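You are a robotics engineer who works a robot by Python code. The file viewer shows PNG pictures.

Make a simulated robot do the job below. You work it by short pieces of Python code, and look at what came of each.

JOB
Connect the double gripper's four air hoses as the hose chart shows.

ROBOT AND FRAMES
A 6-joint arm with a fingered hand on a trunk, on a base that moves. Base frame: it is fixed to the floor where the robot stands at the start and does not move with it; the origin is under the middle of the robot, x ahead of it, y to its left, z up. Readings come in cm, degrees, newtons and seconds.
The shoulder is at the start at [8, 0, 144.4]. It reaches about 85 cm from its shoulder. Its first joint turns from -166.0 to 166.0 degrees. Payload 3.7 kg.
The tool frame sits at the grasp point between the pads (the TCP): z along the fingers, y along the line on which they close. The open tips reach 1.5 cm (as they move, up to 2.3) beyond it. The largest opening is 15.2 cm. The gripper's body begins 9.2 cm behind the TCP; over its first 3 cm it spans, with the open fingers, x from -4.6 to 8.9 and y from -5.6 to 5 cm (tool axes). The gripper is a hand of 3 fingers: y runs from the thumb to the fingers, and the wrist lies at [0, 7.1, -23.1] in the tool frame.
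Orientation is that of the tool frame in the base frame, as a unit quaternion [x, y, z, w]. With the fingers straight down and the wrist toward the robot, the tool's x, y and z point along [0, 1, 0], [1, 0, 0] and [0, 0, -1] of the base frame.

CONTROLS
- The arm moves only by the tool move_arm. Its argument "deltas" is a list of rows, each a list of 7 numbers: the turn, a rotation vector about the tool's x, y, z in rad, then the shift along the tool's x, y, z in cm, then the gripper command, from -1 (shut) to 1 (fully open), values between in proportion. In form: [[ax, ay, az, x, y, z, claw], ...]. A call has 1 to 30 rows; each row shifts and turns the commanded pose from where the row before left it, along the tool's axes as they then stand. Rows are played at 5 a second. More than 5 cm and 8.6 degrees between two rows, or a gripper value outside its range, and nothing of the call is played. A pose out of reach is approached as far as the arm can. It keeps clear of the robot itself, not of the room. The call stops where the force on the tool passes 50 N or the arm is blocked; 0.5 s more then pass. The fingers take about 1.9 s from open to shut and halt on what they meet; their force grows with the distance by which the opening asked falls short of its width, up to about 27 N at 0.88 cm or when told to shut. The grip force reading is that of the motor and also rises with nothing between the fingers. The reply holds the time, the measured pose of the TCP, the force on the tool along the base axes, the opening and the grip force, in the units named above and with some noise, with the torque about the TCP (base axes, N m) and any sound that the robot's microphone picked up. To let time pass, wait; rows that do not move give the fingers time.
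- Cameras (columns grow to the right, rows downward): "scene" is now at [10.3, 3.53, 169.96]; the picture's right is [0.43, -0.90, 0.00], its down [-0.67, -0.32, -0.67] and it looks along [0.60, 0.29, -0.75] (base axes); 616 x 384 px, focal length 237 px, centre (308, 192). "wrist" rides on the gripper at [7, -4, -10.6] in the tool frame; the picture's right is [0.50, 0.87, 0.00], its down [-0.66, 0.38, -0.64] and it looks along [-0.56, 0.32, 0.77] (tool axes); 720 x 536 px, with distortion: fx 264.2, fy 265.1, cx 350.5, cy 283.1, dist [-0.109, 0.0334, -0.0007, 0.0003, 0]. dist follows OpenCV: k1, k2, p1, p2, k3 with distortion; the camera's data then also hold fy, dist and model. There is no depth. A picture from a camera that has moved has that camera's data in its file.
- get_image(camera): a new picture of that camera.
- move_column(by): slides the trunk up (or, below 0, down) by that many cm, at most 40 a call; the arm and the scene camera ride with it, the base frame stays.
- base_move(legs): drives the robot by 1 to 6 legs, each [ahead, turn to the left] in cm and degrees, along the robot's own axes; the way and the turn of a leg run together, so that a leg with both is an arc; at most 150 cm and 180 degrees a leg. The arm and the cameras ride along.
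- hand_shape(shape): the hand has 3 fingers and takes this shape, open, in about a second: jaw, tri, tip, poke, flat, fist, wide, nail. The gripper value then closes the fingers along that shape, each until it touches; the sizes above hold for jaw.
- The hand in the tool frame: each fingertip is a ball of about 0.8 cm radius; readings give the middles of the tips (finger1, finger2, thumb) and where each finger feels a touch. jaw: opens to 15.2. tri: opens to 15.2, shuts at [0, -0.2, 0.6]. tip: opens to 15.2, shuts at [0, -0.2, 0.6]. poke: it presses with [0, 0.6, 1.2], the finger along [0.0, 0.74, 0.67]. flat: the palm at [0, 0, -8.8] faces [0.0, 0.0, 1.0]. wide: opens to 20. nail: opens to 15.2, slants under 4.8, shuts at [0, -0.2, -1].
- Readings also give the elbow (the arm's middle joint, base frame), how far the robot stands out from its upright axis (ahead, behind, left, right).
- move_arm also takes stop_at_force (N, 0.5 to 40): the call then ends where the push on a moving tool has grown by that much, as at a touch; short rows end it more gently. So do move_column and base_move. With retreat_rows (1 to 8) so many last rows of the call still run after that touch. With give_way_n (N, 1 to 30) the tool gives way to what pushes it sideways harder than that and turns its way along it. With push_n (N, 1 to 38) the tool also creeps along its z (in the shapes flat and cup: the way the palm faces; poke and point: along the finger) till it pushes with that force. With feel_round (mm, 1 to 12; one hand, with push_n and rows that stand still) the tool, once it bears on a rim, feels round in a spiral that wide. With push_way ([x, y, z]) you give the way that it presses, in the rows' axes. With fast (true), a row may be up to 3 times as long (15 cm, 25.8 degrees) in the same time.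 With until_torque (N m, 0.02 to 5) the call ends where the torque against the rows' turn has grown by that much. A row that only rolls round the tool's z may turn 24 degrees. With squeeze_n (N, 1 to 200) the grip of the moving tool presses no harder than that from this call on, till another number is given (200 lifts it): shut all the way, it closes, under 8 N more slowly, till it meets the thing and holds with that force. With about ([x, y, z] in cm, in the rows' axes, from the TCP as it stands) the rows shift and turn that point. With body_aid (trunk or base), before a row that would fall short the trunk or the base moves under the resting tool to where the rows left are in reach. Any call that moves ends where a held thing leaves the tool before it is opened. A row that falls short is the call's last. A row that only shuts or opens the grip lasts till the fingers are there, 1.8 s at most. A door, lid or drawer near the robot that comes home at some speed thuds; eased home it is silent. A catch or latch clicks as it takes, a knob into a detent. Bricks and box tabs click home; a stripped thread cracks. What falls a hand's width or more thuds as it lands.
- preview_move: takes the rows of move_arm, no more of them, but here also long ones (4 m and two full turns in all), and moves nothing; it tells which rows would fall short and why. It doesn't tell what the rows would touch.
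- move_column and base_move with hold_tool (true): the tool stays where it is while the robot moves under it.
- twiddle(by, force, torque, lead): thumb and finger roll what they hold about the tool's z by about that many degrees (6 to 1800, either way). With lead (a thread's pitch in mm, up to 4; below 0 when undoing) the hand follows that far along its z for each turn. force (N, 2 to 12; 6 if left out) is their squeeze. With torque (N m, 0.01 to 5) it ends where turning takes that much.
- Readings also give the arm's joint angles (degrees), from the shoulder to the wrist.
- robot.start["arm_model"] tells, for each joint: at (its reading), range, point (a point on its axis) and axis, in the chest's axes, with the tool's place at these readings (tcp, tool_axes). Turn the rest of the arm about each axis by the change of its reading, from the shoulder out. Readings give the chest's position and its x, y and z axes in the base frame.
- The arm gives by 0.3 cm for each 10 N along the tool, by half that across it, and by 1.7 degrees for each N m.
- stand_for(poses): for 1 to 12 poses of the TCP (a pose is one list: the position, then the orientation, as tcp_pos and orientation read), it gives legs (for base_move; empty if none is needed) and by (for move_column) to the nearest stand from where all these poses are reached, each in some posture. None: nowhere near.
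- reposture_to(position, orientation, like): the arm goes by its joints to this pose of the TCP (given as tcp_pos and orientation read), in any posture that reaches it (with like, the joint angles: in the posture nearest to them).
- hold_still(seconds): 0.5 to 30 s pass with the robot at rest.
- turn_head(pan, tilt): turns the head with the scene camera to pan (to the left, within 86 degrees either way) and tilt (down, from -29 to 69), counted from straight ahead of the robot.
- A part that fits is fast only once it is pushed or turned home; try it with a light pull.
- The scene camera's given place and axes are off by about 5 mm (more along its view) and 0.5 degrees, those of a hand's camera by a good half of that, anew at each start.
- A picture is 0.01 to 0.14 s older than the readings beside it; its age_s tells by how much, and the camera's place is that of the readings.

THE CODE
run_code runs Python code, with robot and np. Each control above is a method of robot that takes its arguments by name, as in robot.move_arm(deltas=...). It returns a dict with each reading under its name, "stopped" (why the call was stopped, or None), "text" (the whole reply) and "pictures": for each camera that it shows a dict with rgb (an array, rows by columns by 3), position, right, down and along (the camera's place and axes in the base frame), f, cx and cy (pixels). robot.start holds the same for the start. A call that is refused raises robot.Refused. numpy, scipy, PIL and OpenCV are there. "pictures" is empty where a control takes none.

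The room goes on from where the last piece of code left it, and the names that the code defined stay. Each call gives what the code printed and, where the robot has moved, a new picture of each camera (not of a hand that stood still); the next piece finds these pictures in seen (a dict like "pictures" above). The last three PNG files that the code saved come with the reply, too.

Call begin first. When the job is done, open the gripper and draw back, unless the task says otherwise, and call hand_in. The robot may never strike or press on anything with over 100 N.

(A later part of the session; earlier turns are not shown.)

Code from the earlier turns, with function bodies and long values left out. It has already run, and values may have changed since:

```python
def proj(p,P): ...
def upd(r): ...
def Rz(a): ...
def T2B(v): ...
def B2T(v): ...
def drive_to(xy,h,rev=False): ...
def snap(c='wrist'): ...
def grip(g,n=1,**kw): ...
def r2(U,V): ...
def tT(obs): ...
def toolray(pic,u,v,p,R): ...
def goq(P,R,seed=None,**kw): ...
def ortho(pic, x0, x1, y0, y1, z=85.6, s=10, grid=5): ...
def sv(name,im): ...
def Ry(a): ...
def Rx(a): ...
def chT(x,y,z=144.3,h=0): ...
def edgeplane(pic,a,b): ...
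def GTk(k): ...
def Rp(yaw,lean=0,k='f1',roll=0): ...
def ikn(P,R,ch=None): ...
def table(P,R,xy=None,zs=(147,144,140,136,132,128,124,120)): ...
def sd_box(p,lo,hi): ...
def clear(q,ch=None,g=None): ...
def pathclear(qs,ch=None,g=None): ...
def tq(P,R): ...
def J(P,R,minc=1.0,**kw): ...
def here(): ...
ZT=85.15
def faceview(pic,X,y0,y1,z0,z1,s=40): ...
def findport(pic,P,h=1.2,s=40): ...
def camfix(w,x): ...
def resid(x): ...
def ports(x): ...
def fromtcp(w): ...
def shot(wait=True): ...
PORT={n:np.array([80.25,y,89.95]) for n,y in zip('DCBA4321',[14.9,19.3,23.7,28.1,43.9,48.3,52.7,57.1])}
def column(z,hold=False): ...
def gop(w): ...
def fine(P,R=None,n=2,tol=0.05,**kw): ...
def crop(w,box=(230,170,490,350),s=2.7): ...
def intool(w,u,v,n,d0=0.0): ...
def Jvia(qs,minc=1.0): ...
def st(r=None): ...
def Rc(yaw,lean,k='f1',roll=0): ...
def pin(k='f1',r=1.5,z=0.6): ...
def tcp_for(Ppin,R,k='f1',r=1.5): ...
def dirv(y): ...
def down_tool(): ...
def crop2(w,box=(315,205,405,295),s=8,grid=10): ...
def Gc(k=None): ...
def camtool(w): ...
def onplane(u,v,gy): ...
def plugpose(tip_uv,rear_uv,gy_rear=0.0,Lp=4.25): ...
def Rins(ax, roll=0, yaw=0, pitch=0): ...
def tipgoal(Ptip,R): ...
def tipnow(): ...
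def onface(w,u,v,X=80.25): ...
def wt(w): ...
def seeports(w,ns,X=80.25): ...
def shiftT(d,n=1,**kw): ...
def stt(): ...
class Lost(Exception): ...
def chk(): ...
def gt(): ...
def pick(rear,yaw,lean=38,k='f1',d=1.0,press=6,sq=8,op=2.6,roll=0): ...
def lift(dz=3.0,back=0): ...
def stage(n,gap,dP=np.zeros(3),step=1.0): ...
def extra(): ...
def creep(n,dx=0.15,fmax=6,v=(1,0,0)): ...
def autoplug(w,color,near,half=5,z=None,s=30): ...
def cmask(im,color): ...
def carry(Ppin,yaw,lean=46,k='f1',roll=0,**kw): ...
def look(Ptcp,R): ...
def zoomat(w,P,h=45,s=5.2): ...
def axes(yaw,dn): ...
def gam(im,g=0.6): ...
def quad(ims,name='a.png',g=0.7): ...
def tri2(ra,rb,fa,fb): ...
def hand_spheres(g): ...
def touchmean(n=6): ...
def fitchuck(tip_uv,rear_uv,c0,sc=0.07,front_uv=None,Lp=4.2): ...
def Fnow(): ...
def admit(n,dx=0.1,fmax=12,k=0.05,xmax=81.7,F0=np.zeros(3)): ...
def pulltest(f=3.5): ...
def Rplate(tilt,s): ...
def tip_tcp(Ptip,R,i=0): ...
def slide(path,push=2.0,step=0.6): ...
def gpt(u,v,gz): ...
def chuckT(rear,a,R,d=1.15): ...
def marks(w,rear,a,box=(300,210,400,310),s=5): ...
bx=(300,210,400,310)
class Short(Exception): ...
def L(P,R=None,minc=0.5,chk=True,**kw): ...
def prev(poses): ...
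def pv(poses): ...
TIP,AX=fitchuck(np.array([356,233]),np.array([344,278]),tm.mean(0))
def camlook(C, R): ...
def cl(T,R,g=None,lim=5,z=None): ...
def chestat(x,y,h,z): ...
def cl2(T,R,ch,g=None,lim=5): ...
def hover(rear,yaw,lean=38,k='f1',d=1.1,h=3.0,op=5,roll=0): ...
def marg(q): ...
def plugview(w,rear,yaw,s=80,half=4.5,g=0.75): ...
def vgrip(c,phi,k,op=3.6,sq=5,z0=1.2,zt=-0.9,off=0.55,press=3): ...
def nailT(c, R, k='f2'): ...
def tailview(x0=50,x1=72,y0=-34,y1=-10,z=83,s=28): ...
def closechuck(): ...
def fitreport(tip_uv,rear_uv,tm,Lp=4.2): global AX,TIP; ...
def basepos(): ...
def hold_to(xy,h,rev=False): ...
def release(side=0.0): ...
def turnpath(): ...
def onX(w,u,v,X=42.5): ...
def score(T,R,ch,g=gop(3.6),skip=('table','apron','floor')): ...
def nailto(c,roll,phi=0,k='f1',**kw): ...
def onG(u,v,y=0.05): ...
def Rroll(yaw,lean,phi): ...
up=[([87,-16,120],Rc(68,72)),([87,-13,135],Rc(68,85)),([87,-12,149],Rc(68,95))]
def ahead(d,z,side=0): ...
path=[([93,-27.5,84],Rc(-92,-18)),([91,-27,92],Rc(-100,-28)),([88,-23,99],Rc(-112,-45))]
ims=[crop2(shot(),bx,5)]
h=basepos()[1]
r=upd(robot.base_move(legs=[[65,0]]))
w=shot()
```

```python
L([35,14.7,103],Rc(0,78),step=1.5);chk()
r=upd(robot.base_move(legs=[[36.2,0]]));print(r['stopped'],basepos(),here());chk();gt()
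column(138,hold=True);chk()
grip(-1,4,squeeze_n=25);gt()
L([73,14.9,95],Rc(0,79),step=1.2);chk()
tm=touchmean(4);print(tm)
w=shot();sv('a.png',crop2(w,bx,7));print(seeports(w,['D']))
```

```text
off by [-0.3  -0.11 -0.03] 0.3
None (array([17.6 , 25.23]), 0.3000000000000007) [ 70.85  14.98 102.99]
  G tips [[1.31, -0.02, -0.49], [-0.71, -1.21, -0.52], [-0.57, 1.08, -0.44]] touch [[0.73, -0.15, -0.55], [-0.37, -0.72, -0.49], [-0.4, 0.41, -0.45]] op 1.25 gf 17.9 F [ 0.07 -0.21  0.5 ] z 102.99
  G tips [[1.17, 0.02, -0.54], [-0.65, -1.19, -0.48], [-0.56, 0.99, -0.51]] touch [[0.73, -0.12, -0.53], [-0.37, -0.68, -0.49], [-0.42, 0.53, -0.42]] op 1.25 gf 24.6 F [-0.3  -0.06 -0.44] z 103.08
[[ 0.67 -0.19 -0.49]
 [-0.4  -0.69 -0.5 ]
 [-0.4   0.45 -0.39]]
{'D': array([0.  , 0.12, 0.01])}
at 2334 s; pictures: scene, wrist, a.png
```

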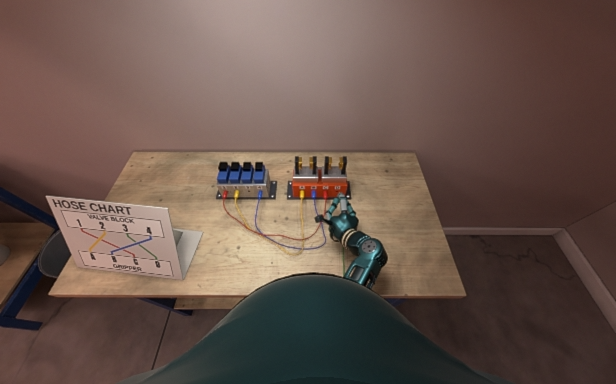

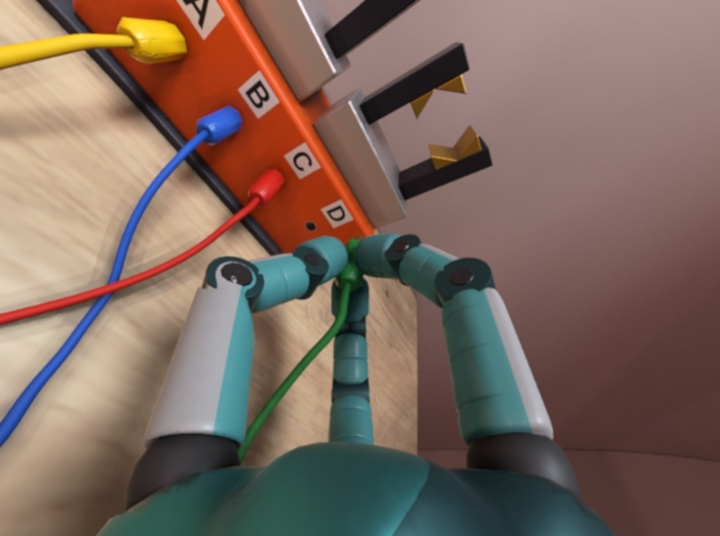

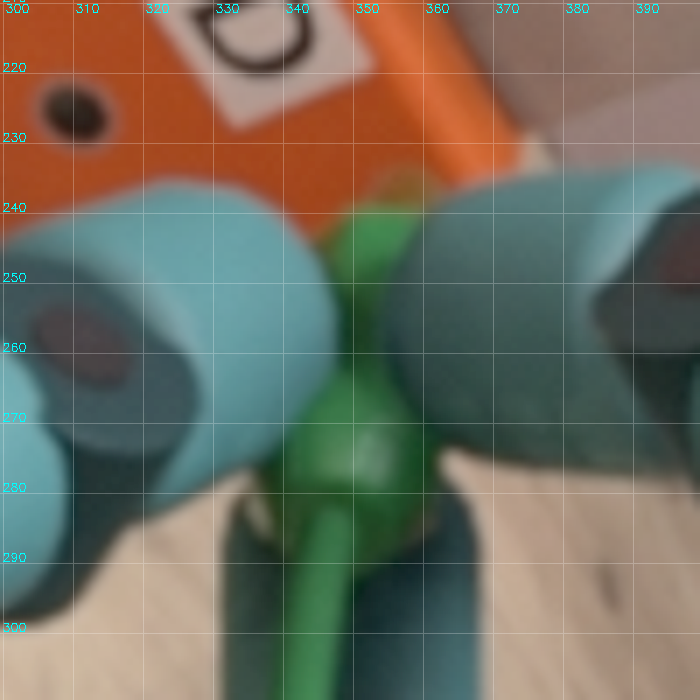

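```python
fitreport((358.2,237.8),(348,284),tm,4.25)
RI=Rins(AX);T=tipgoal(PORT['D']+[-3,0,2],RI);print(T,cl(T,RI,gop(1.3)),cl(tipgoal(PORT['D']+[1.25,0,0],RI),RI,gop(1.3)))
L(T,RI,step=1.0,astep=3);chk()
stage('D',1.8,step=0.5);stt()
w1=shot();dP=seeports(w1,['D']);print(dP)
stage('D',0.5,dP['D'],step=0.4);w=shot();stt()
sv('a.png',np.hstack([crop2(w1,(310,200,400,300),7),crop2(w,(310,200,400,300),7)]))
t=tipnow();print(proj(wt(w),T2B([80.25,t[1],t[2]])),proj(wt(w),T2B(PORT['D']+dP['D'])))
```

```text
tip [ 0.43 -0.31 -3.61] rear [-0.16 -0.12  0.59] theta 81.9 yaw -2.5 res [-0.07 -0.02 -0.17 -0.04  0.43 -0.36] sd [0.05 0.06 0.01 0.01 0.09]
finger front beyond sleeve front: [-0.9  -1.16 -1.22]
[73.6  15.05 92.03] m25 [ 34.   3.  83.  65. -74. -16.]{'table': 3.7} m33 [ 30.  10.  69.  67. -68. -20.]{'table': 1.7, 'grip': 0.8, 'gripjaw': 2.6}
tip [78.54 14.93 89.76] F [-0.54 -0.22  0.  ] op 1.26 gf 24.8 touch [[0.49, 0.5, 0.53], [-0.71, 0.41, 0.55], [-0.05, -0.62, 0.4]]  []
{'D': array([ 0.  ,  0.07, -0.07])}
tip [79.72 14.95 89.88] F [-0.3  -0.32 -0.03] op 1.2 gf 17.8 touch [[0.48, 0.44, 0.52], [-0.75, 0.41, 0.5], [-0.14, -0.59, 0.43]]  []
[[359.11 233.33]] [[358.91 233.14]]
at 2342 s; pictures: scene, wrist, a.png
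```

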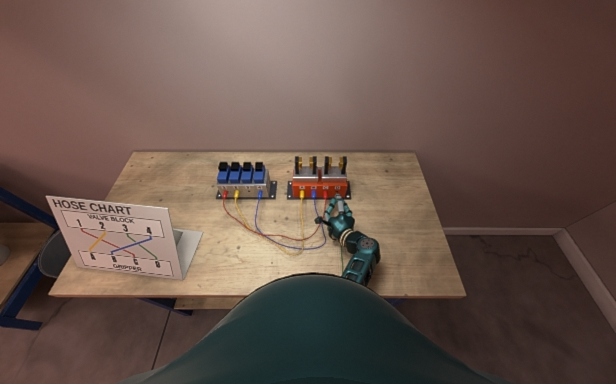

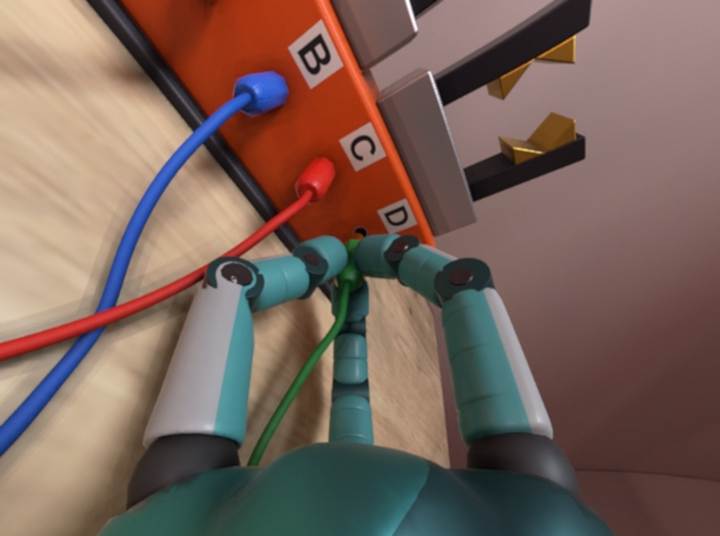

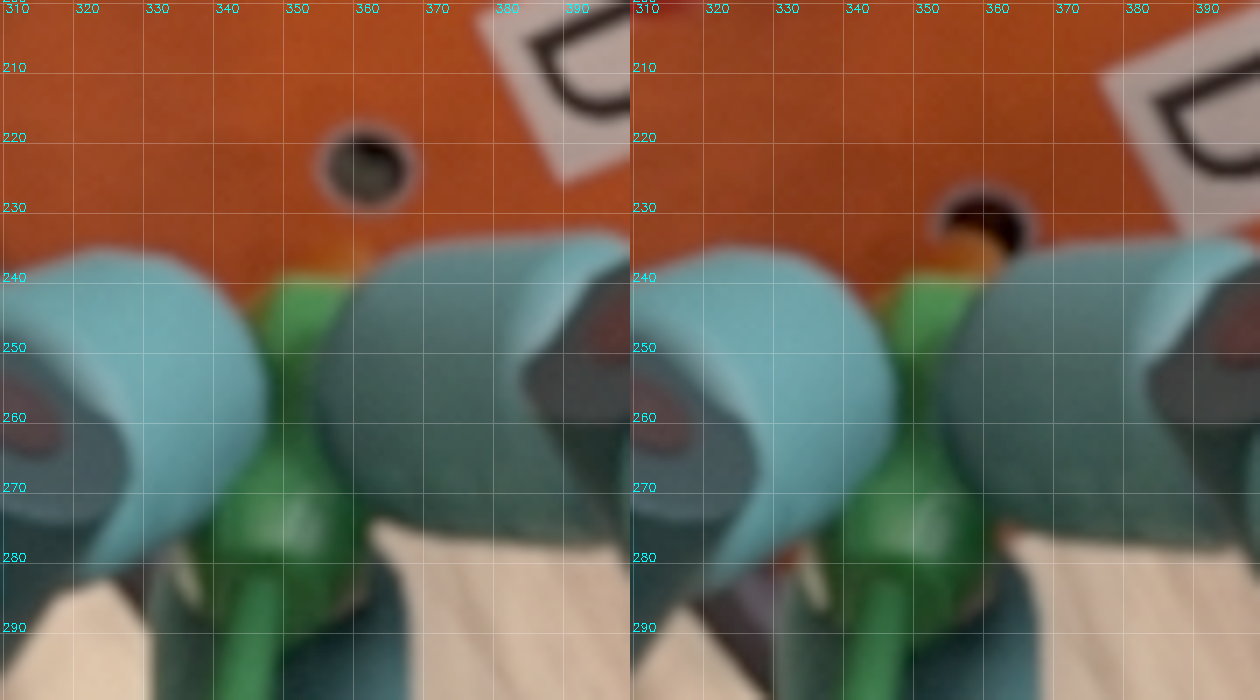

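```python
d=onX(w,360.2,232.8,80.25)-onX(w,358.9,233.3,80.25);print(d)
shiftT(d+[0.1,0,0],1)
creep(9,0.13,4.5)
w=shot(False);sv('a.png',crop2(w,(310,200,400,300),7))
```

```text
[ 0.   -0.    0.09]
[79.84 15.01 90.04] F [-0.77  0.13 -0.48] gf 17.8 [[0.7, -0.1, -0.5], [-0.5, -0.7, -0.6], [-0.4, 0.4, -0.4]] 
[79.97 15.07 90.06] F [-0.68 -0.04 -0.43] gf 17.6 [[0.6, -0.1, -0.5], [-0.5, -0.8, -0.5], [-0.4, 0.4, -0.4]] 
[80.19 14.8  90.09] F [-0.69  0.13  0.02] gf 17.7 [[0.7, -0.2, -0.5], [-0.5, -0.7, -0.4], [-0.4, 0.4, -0.4]] 
[80.28 14.86 90.06] F [-0.69 -0.17 -0.09] gf 17.2 [[0.6, -0.1, -0.5], [-0.5, -0.8, -0.5], [-0.5, 0.4, -0.4]] 
[80.41 15.19 89.99] F [-1.89 -0.6  -0.58] gf 17.6 [[0.6, -0.1, -0.5], [-0.5, -0.7, -0.4], [-0.4, 0.5, -0.4]] 
[80.53 14.86 89.97] F [-2.96 -0.29 -0.59] gf 25.0 [[0.7, -0.1, -0.5], [-0.4, -0.7, -0.5], [-0.3, 0.5, -0.4]] 
[80.6  14.96 90.07] F [-3.75 -0.53 -0.18] gf 25.2 [[0.6, -0.1, -0.5], [-0.5, -0.7, -0.5], [-0.4, 0.5, -0.4]] 
[80.67 14.94 90.07] F [-5.48 -1.07 -0.35] gf 25.4 [[0.6, -0.2, -0.4], [-0.4, -0.8, -0.4], [-0.5, 0.5, -0.4]]
at 2350 s; pictures: scene, wrist, a.png
```

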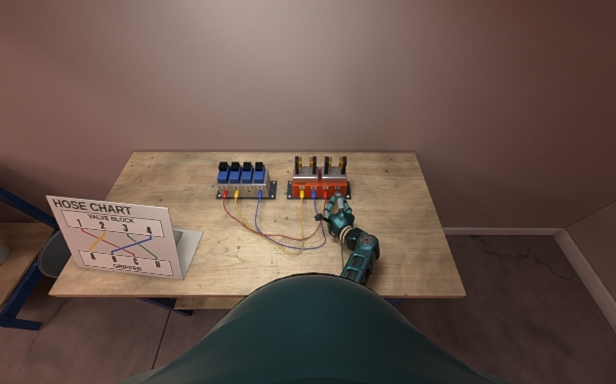

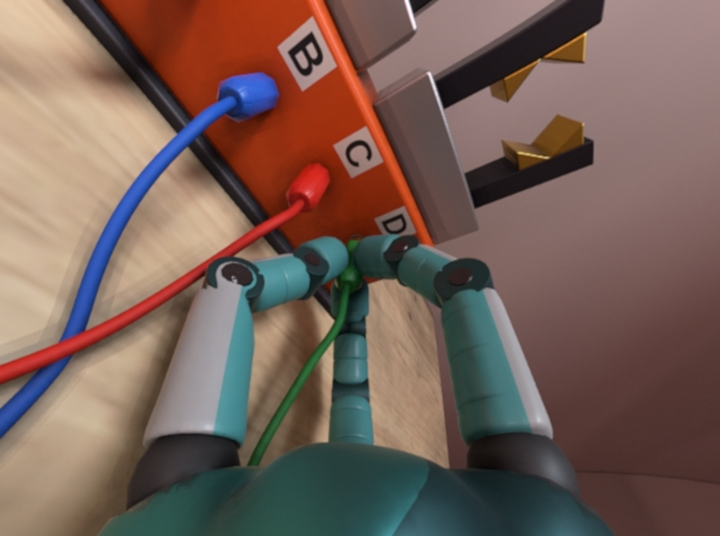

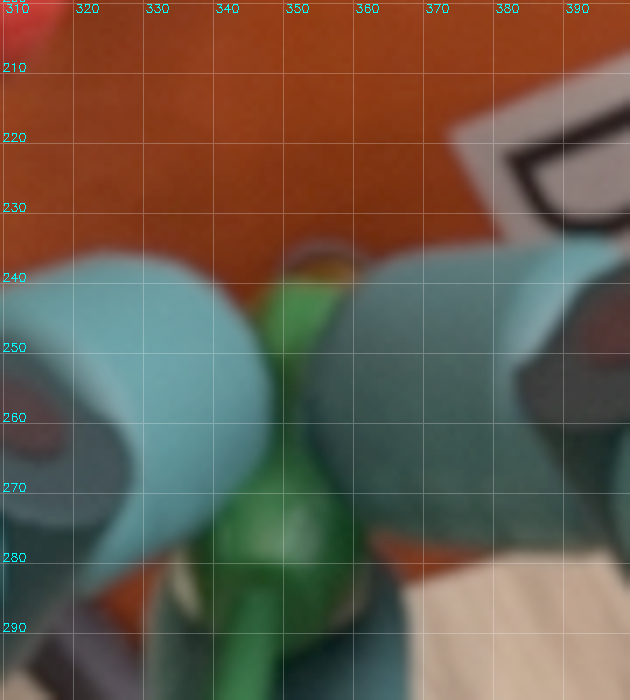

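```python
admit(10,0.1,12)
if not extra(): admit(10,0.1,19)
w=shot(False);sv('a.png',crop2(w,(310,200,400,300),7))
```

```text
[80.71 14.91 90.06] F [-5.3  -0.65  0.01] gf 24.5 [[0.6, -0.1, -0.4], [-0.4, -0.9, -0.5], [-0.4, 0.5, -0.5]] 
[80.79 14.85 89.95] F [-4.45  0.   -0.07] gf 24.7 [[0.6, -0.1, -0.4], [-0.4, -0.9, -0.5], [-0.4, 0.4, -0.5]] 
[80.81 14.85 89.95] F [-5.37 -0.21 -0.36] gf 25.0 [[0.7, -0.2, -0.4], [-0.4, -0.8, -0.4], [-0.4, 0.5, -0.4]] 
[80.81 14.85 89.95] F [-6.17  0.12 -0.28] gf 24.7 [[0.6, -0.1, -0.5], [-0.5, -0.9, -0.6], [-0.4, 0.5, -0.3]] 
[81.02 14.94 90.18] F [-7.49  0.51  0.3 ] gf 25.2 [[0.7, -0.1, -0.4], [-0.5, -0.8, -0.5], [-0.3, 0.4, -0.5]] 
[81.06 14.95 90.17] F [-8.68 -0.17  0.43] gf 24.6 [[0.6, -0.1, -0.6], [-0.4, -0.8, -0.5], [-0.4, 0.5, -0.4]] 
[80.95 14.82 89.91] F [-10.43   0.92   0.89] gf 25.4 [[0.7, -0.1, -0.5], [-0.5, -0.8, -0.5], [-0.4, 0.5, -0.4]] 
[81.09 14.9  90.01] F [-11.13  -0.35   0.48] gf 24.8 [[0.6, -0.0, -0.5], [-0.4, -0.9, -0.4], [-0.4, 0.5, -0.4]] 
[81.14 14.91 90.05] F [-12.44  -0.49  -0.55] gf 24.9 [[0.7, -0.1, -0.6], [-0.5, -0.8, -0.5], [-0.3, 0.4, -0.4]] 
[81.11 14.97 90.02] F [-12.7   -0.44   1.04] gf 24.8 [[0.6, -0.2, -0.4], [-0.4, -0.8, -0.6], [-0.4, 0.5, -0.3]] 
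[81.15 14.95 90.03] F [-14.     0.12   0.47] gf 25.1 [[0.7, -0.1, -0.5], [-0.5, -0.8, -0.5], [-0.4, 0.5, -0.4]] 
[81.34 14.89 89.98] F [-12.83  -0.45  -0.14] gf 24.9 [[0.5, -0.2, -0.5], [-0.4, -0.8, -0.5], [-0.4, 0.5, -0.4]] ['heard: snap']
at 2361 s; pictures: scene, wrist, a.png
```

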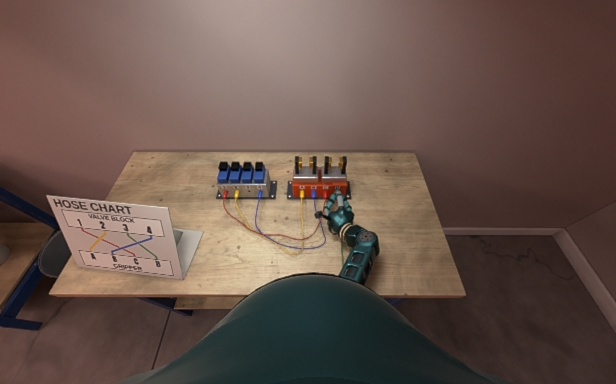

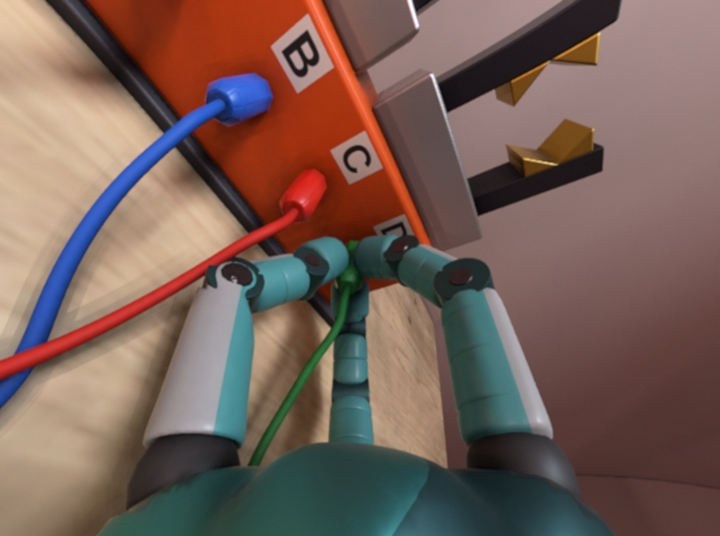

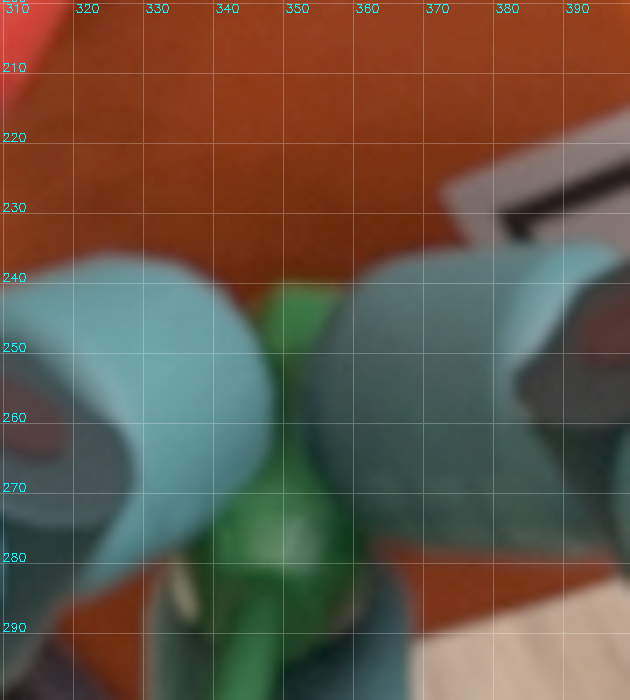

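```python
pulltest(3)
release(0)
w=shot();sv('a.png',gam(w['rgb'],0.8));print(here())
column(146.5,hold=True)
by_=basepos()[0][1];dy=by_-28.9
back=[([70,20+dy,101],360,78),([68.3,22+dy,103],335,70),([63.3,13+dy,102],300,62)]+turnpath()[:4][::-1]+[([37.5,by_-18,92],210,-12),([33.5,17+dy,90],205,-20)]
print(pv([(P_,Rc(y_,l_)) for P_,y_,l_ in back]))
for P_,y_,l_ in back: L(P_,Rc(y_,l_),step=3,astep=7)
L([36,12,78],Rc(200,-34),step=2.5);column(131,hold=True)
est=np.array([41.8,14.8,63]);n=dirv(200);Rk=Rc(200,-38)
VA=look(est+4.5*n+[0,0,4.5],Rk);sv('b.png',gam(VA['rgb'],0.6));print(here())
```

```text
pull [81.35 14.86 90.  ] [-8.06  0.44 -0.61] 
 pull [81.32 14.87 89.99] [-3.   -0.01 -0.67] 
 pull [81.32 14.85 90.02] [-2.49  1.27 -1.12] 
 pull [81.39 14.95 90.08] [-0.98  1.92 -0.34] 
 pull [81.38 14.94 90.08] [ 1.32  1.18 -0.45] 
 pull [81.39 14.96 90.07] [1.73 0.93 0.63] 
 pull [81.37 14.97 90.09] [ 4.12  0.67 -0.29] 
  G tips [[2.15, 0.0, -0.57], [-1.17, -2.0, -0.63], [-1.12, 1.98, -0.6]] touch [] op 2.85 gf 0.1 F [ 1.04 -0.14  0.36] z 90.10
None [-0.69  0.11  0.4 ]
None [1.   1.16 0.  ]
None [0.82 0.07 0.1 ]
[71.61 14.96 99.96]
OK
[37.73 13.41 67.5 ]
at 2395 s; pictures: scene, wrist, a.png, b.png
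```

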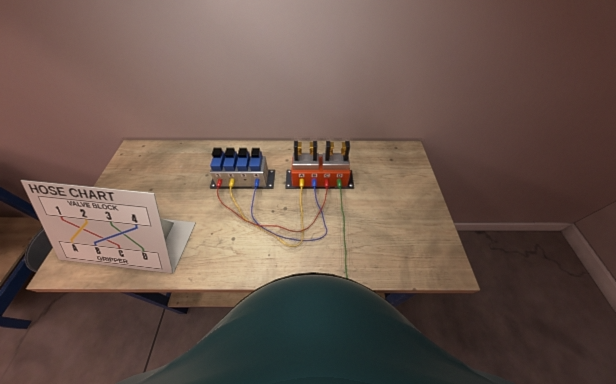

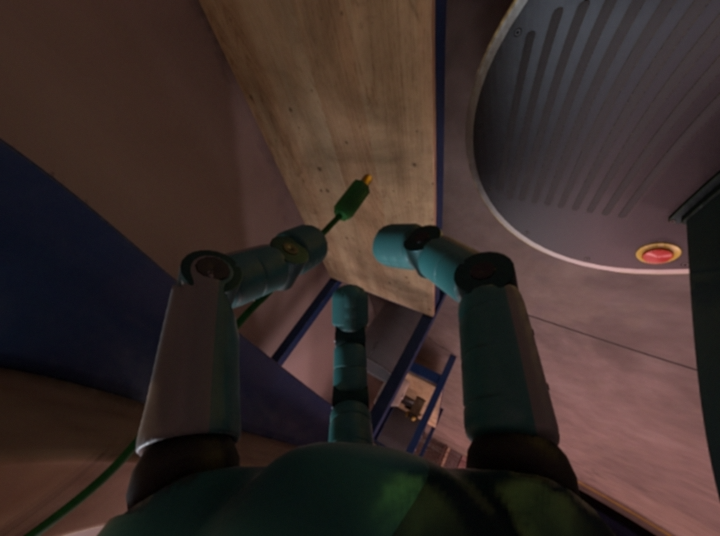

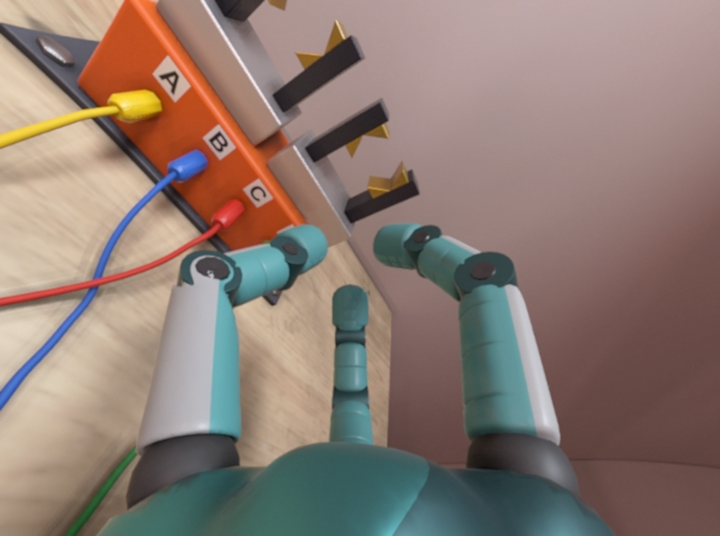

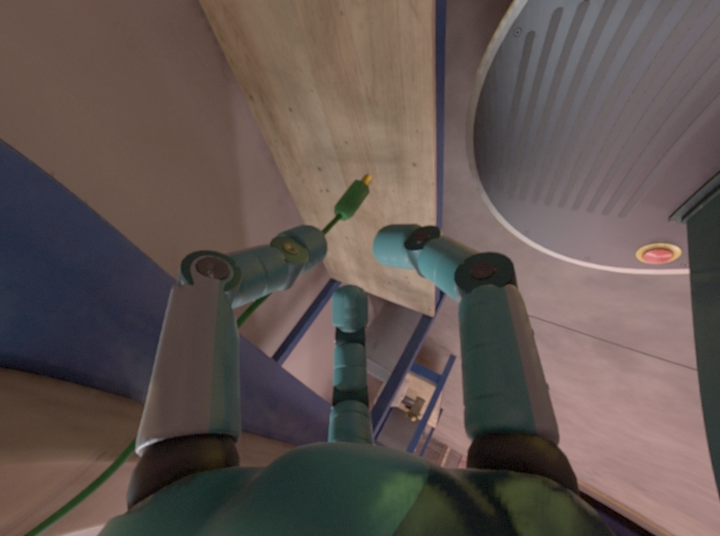

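```python
est=onX(VA,341,216,42.0);print(est)
VB=look(est+2.6*n+[0,0,-0.4],Rk)
sv('a.png',np.hstack([zoomat(VA,est+[0,0,-1.8]),zoomat(VB,est+[0,0,-1.8])]))
```

```text
[42.   14.67 62.64]
at 2397 s; pictures: scene, wrist, a.png
```

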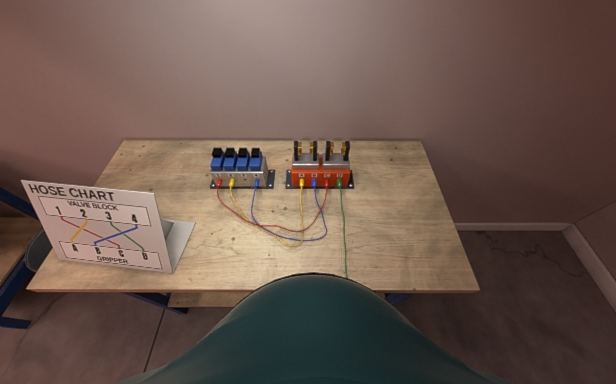

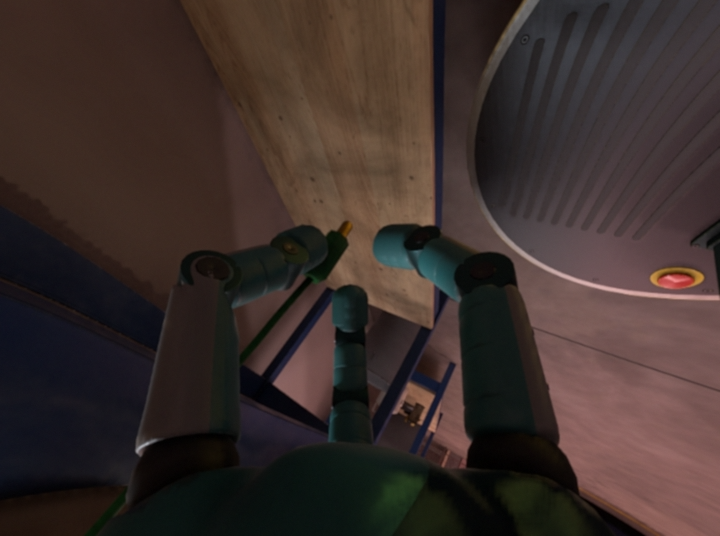

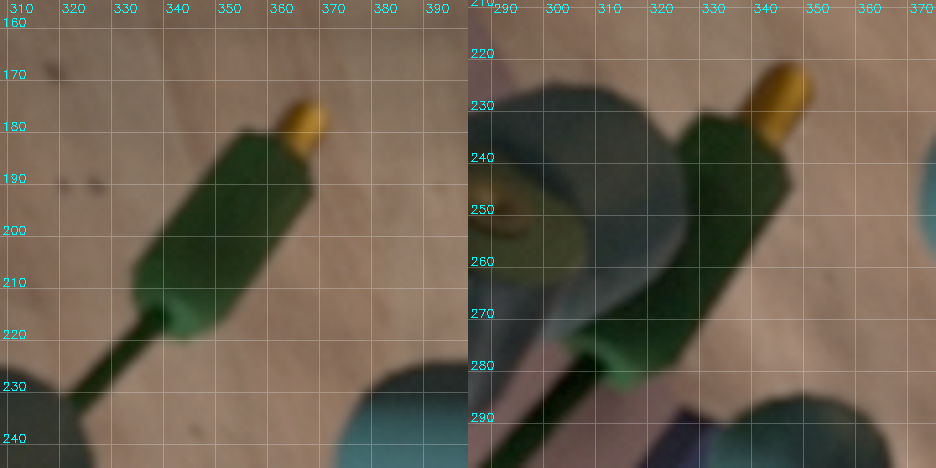

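```python
rear,yw,dn=tri2((340,215),(310.5,277.5),(368.5,176.5),(347.5,224))
a,_=axes(yw,dn)
Rk=Rc(200,-35);T=chuckT(rear,a,Rk,1.15)+0.2*n;print(T,cl(T,Rk,gop(3)),np.degrees(np.arccos(B2T(Rk[:,2])@a)))
L(T,Rk,chk=False,step=0.4,astep=1.5,stop_at_force=2.5);upd(robot.hold_still(seconds=0.5));print(here()-T)
if np.linalg.norm(here()-T)>0.1: shiftT((T-here())*0.6);upd(robot.hold_still(seconds=0.5));print(here()-T)
gt();w=shot();sv('a.png',marks(w,rear,a))
```

```text
[41.79 14.27 62.94] [[-0.5, -0.2], [0.6, 0.3]] [41.83 13.88 58.89] [[-0.6, -0.3], [0.7, 0.3]] len 4.07 yaw -84.2 down 84.5
[41.31 13.98 62.25] m19 [ 99. -19.  72.  73. -67.  92.]{'apron': 4.5} 36.67675630231607
[-0.03 -0.1  -0.15]
[-0.24  0.01 -0.04]
  G tips [[2.15, 0.0, -0.57], [-1.07, -1.9, -0.59], [-1.12, 1.98, -0.6]] touch [] op 2.83 gf 0.0 F [-0.12  0.12 -0.2 ] z 62.21
at 2400 s; pictures: scene, wrist, a.png
```

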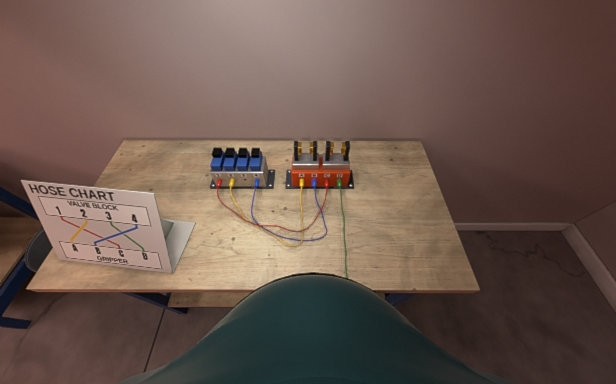

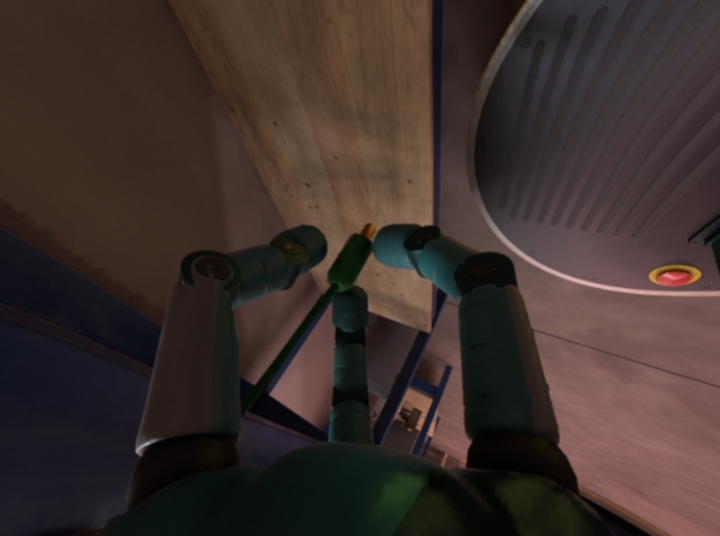

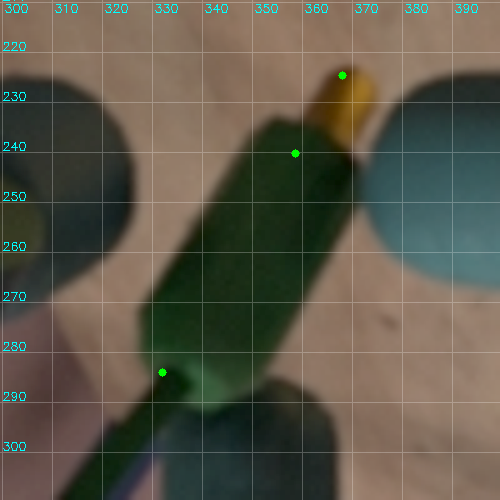

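```python
ims=closechuck()
grip(-1,5,squeeze_n=18);gt();ims.append(crop2(shot(),bx,5))
sv('a.png',np.hstack(ims));print(touchmean(2))
```

```text
G tips [[1.39, -0.03, -0.36], [-0.7, -1.35, -0.41], [-0.85, 1.6, -0.43]] touch [[0.6, 0.08, -0.71], [-0.45, -0.6, -0.28], [-0.48, 0.69, -0.4]] op 2.21 gf 5.0 F [-0.04 -0.21  0.14] z 62.21
  G tips [[1.13, -0.06, -0.31], [-0.7, -1.22, -0.5], [-0.72, 1.26, -0.57]] touch [[0.55, 0.1, -0.68], [-0.51, -0.66, -0.35], [-0.54, 0.73, -0.42]] op 1.71 gf 6.8 F [0.31 0.04 0.13] z 62.21
  G tips [[1.04, -0.04, -0.41], [-0.71, -1.05, -0.42], [-0.62, 1.19, -0.51]] touch [[0.62, 0.14, -0.49], [-0.52, -0.66, -0.39], [-0.52, 0.69, -0.33]] op 1.72 gf 17.6 F [-0.11  0.12  0.21] z 62.21
[[ 0.62  0.14 -0.49]
 [-0.42 -0.56 -0.29]
 [-0.57  0.75 -0.47]]
at 2407 s; pictures: scene, wrist, a.png
```

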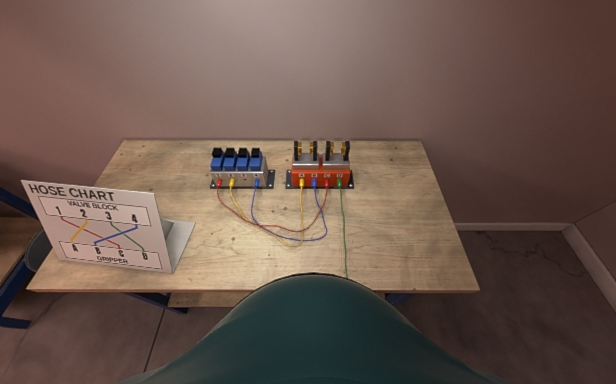

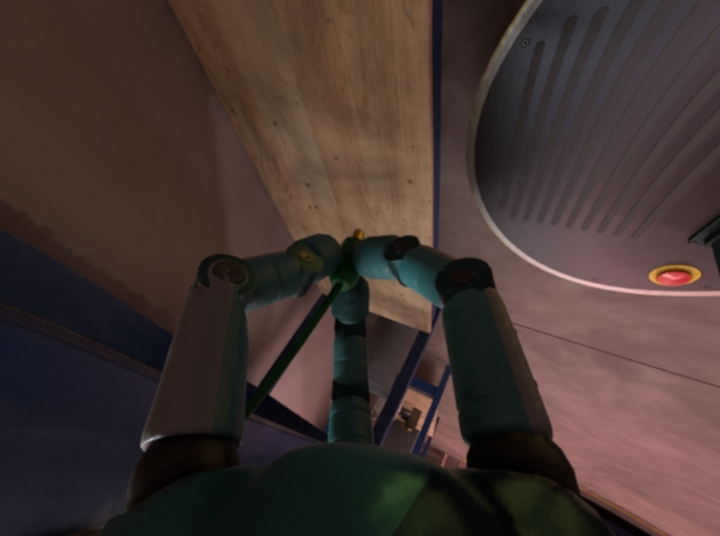

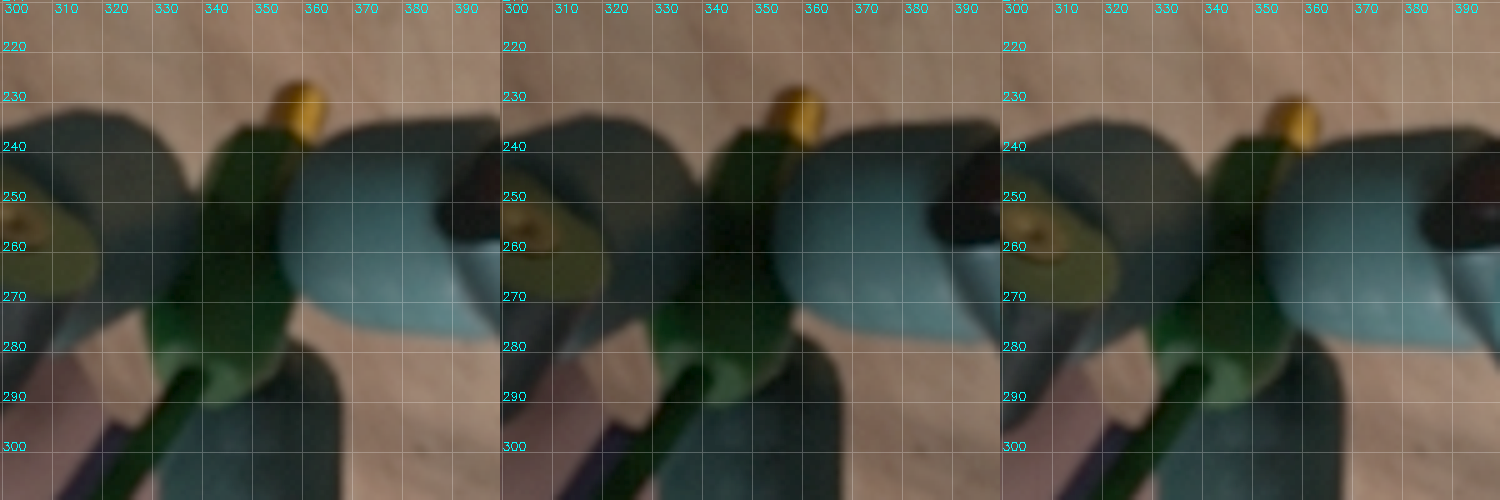

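```python
L([37.5,11.5,66],Rc(200,-32),step=1.2,chk=False);chk()
column(146.5);chk();gt();print(here())
path=[([37.5,by_-18,92],210,-12)]+turnpath()[:4]+[([63.3,13+dy,102],300,62),([68.3,22+dy,102],335,70),([70,31,102],360,78)]
print(pv([(P_,Rc(y_,l_)) for P_,y_,l_ in path]))
for P_,y_,l_ in path:
    L(P_,Rc(y_,l_),step=2.2,astep=5);chk()
ims=[]
for P_ in ([70,37,103],[71,43,103]):
    L(P_,Rc(0,78),step=1.2);chk();upd(robot.hold_still(seconds=0.5));gt()
    ims.append(gam(ortho(snap('scene'),45,90,0,70,z=ZT+3,s=14,grid=5),0.7))
sv('b.png',np.vstack(ims))
```

```text
G tips [[1.04, -0.04, -0.41], [-0.71, -1.05, -0.42], [-0.62, 1.19, -0.51]] touch [[0.63, 0.13, -0.57], [-0.47, -0.61, -0.33], [-0.44, 0.83, -0.45]] op 1.66 gf 17.5 F [-0.75 -0.28 -0.9 ] z 81.47
[37.69 11.67 81.47]
OK
  G tips [[1.04, -0.04, -0.41], [-0.54, -1.06, -0.42], [-0.66, 1.22, -0.39]] touch [[0.55, 0.2, -0.51], [-0.57, -0.51, -0.34], [-0.41, 0.79, -0.29]] op 1.7 gf 18.2 F [ 0.37  0.29 -0.05] z 103.13
  G tips [[1.04, -0.04, -0.41], [-0.54, -1.06, -0.42], [-0.66, 1.22, -0.39]] touch [[0.57, 0.28, -0.42], [-0.52, -0.56, -0.33], [-0.47, 0.69, -0.39]] op 1.7 gf 18.1 F [ 0.1  -0.23 -0.73] z 103.05
at 2430 s; pictures: scene, wrist, b.png
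```

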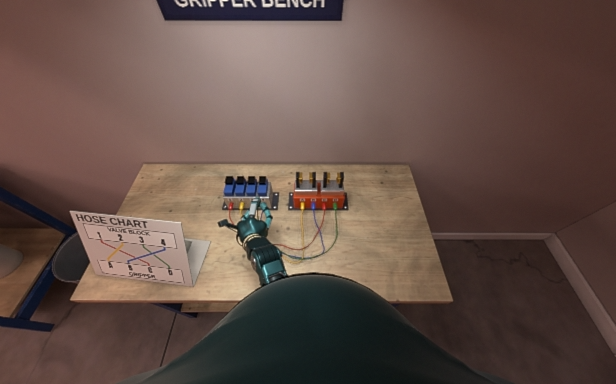

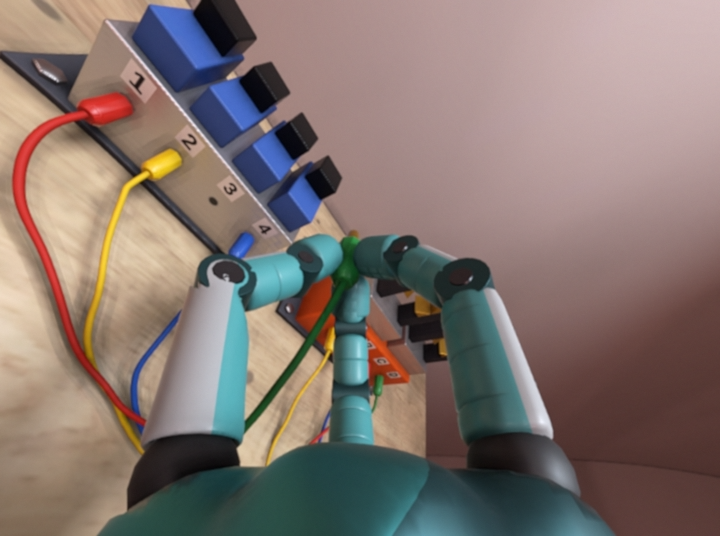

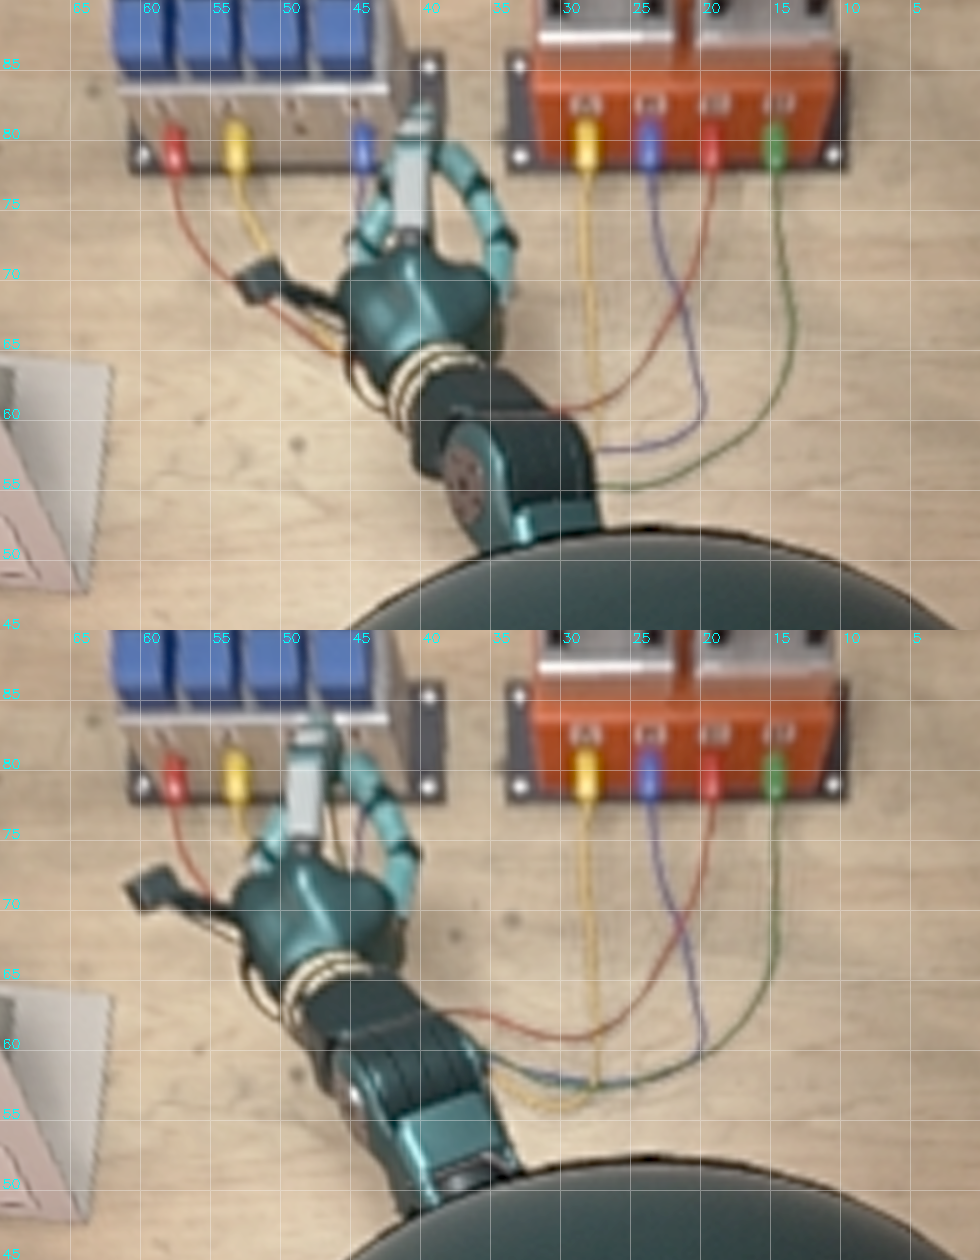

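```python
L([72.5,48.2,97],Rc(0,78),step=1.2);chk()
column(138,hold=True);chk()
grip(-1,4,squeeze_n=25);gt()
tm=touchmean(4);print(tm)
w=shot();sv('a.png',crop2(w,bx,7));print(seeports(w,['3']))
```

```text
G tips [[1.04, -0.04, -0.41], [-0.56, -0.98, -0.23], [-0.66, 1.22, -0.39]] touch [[0.57, 0.2, -0.52], [-0.43, -0.47, -0.34], [-0.46, 0.75, -0.38]] op 1.74 gf 24.9 F [-0.14  0.14 -0.21] z 96.75
[[ 0.56  0.17 -0.51]
 [-0.41 -0.5  -0.33]
 [-0.44  0.78 -0.36]]
{'3': array([ 0.  , -0.01, -0.07])}
at 2437 s; pictures: scene, wrist, a.png
```

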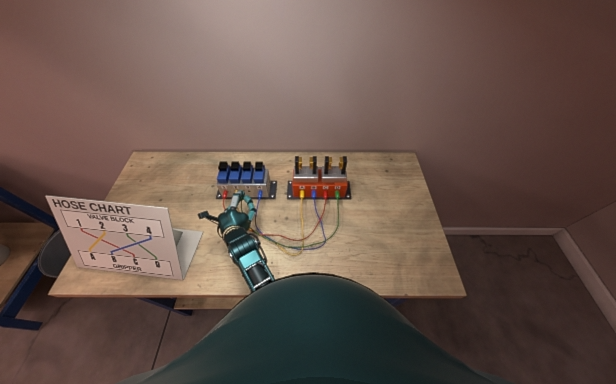

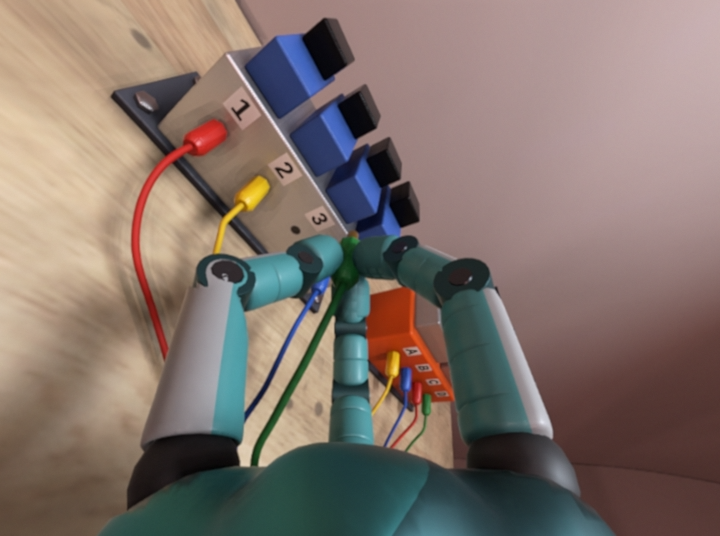

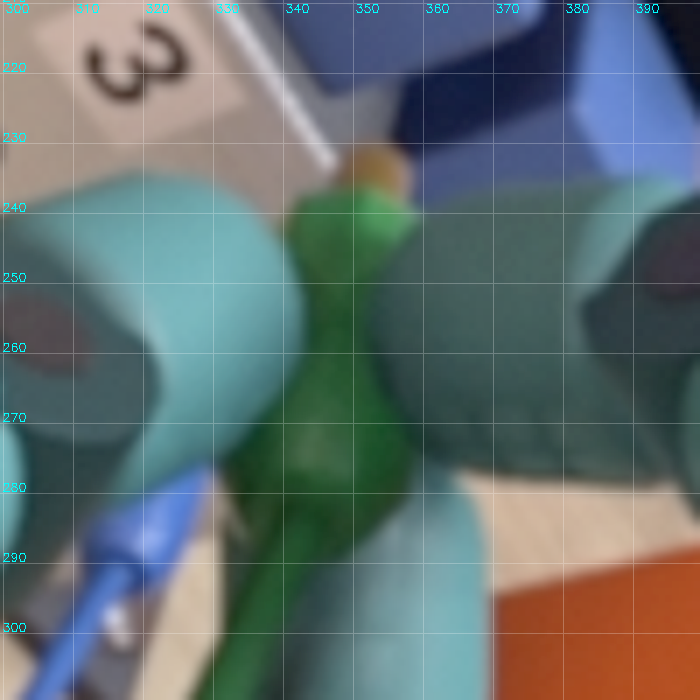

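```python
fitreport((353.2,234.8),(343,282.5),tm,4.25)
RI=Rins(AX);T=tipgoal(PORT['3']+[-3,0,2],RI);print(T,cl(T,RI,gop(1.5)),cl(tipgoal(PORT['3']+[1.25,0,0],RI),RI,gop(1.5)))
L(T,RI,step=1.0,astep=3);chk()
stage('3',1.8,step=0.5);stt()
w1=shot();dP=seeports(w1,['3']);print(dP)
stage('3',0.5,dP['3'],step=0.4);w=shot();stt()
sv('a.png',np.hstack([crop2(w1,(310,200,400,300),7),crop2(w,(310,200,400,300),7)]))
t=tipnow();print(proj(wt(w),T2B([80.25,t[1],t[2]])),proj(wt(w),T2B(PORT['3']+dP['3'])))
```

```text
tip [ 0.31  0.09 -3.47] rear [-0.26  0.18  0.74] theta 82.3 yaw -1.2 res [ 0.02  0.    0.05  0.01 -0.12  0.1 ] sd [0.05 0.06 0.01 0.01 0.09]
finger front beyond sleeve front: [-0.88 -1.26 -1.15]
[73.77 48.14 92.11] m24 [-32.   2.  84.  16. -22.  53.]{'table': 3.7, 'valve': 4.6} m33 [-28.   9.  70.  33. -17.  35.]{'table': 1.7, 'valve': 0.4, 'valve2': 2.0}
tip [78.45 48.47 89.77] F [-0.53 -0.12 -0.4 ] op 1.77 gf 25.3 touch [[0.51, 0.08, 0.46], [-0.57, 0.14, 0.36], [-0.02, -0.92, 0.42]]  []
{'3': array([ 0.  ,  0.03, -0.05])}
tip [79.79 48.45 89.83] F [-1.11 -0.29 -0.2 ] op 1.77 gf 25.1 touch [[0.49, 0.11, 0.5], [-0.63, 0.22, 0.28], [0.02, -0.95, 0.37]]  []
[[354.06 230.81]] [[356.1  231.95]]
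at 2444 s; pictures: scene, wrist, a.png
```

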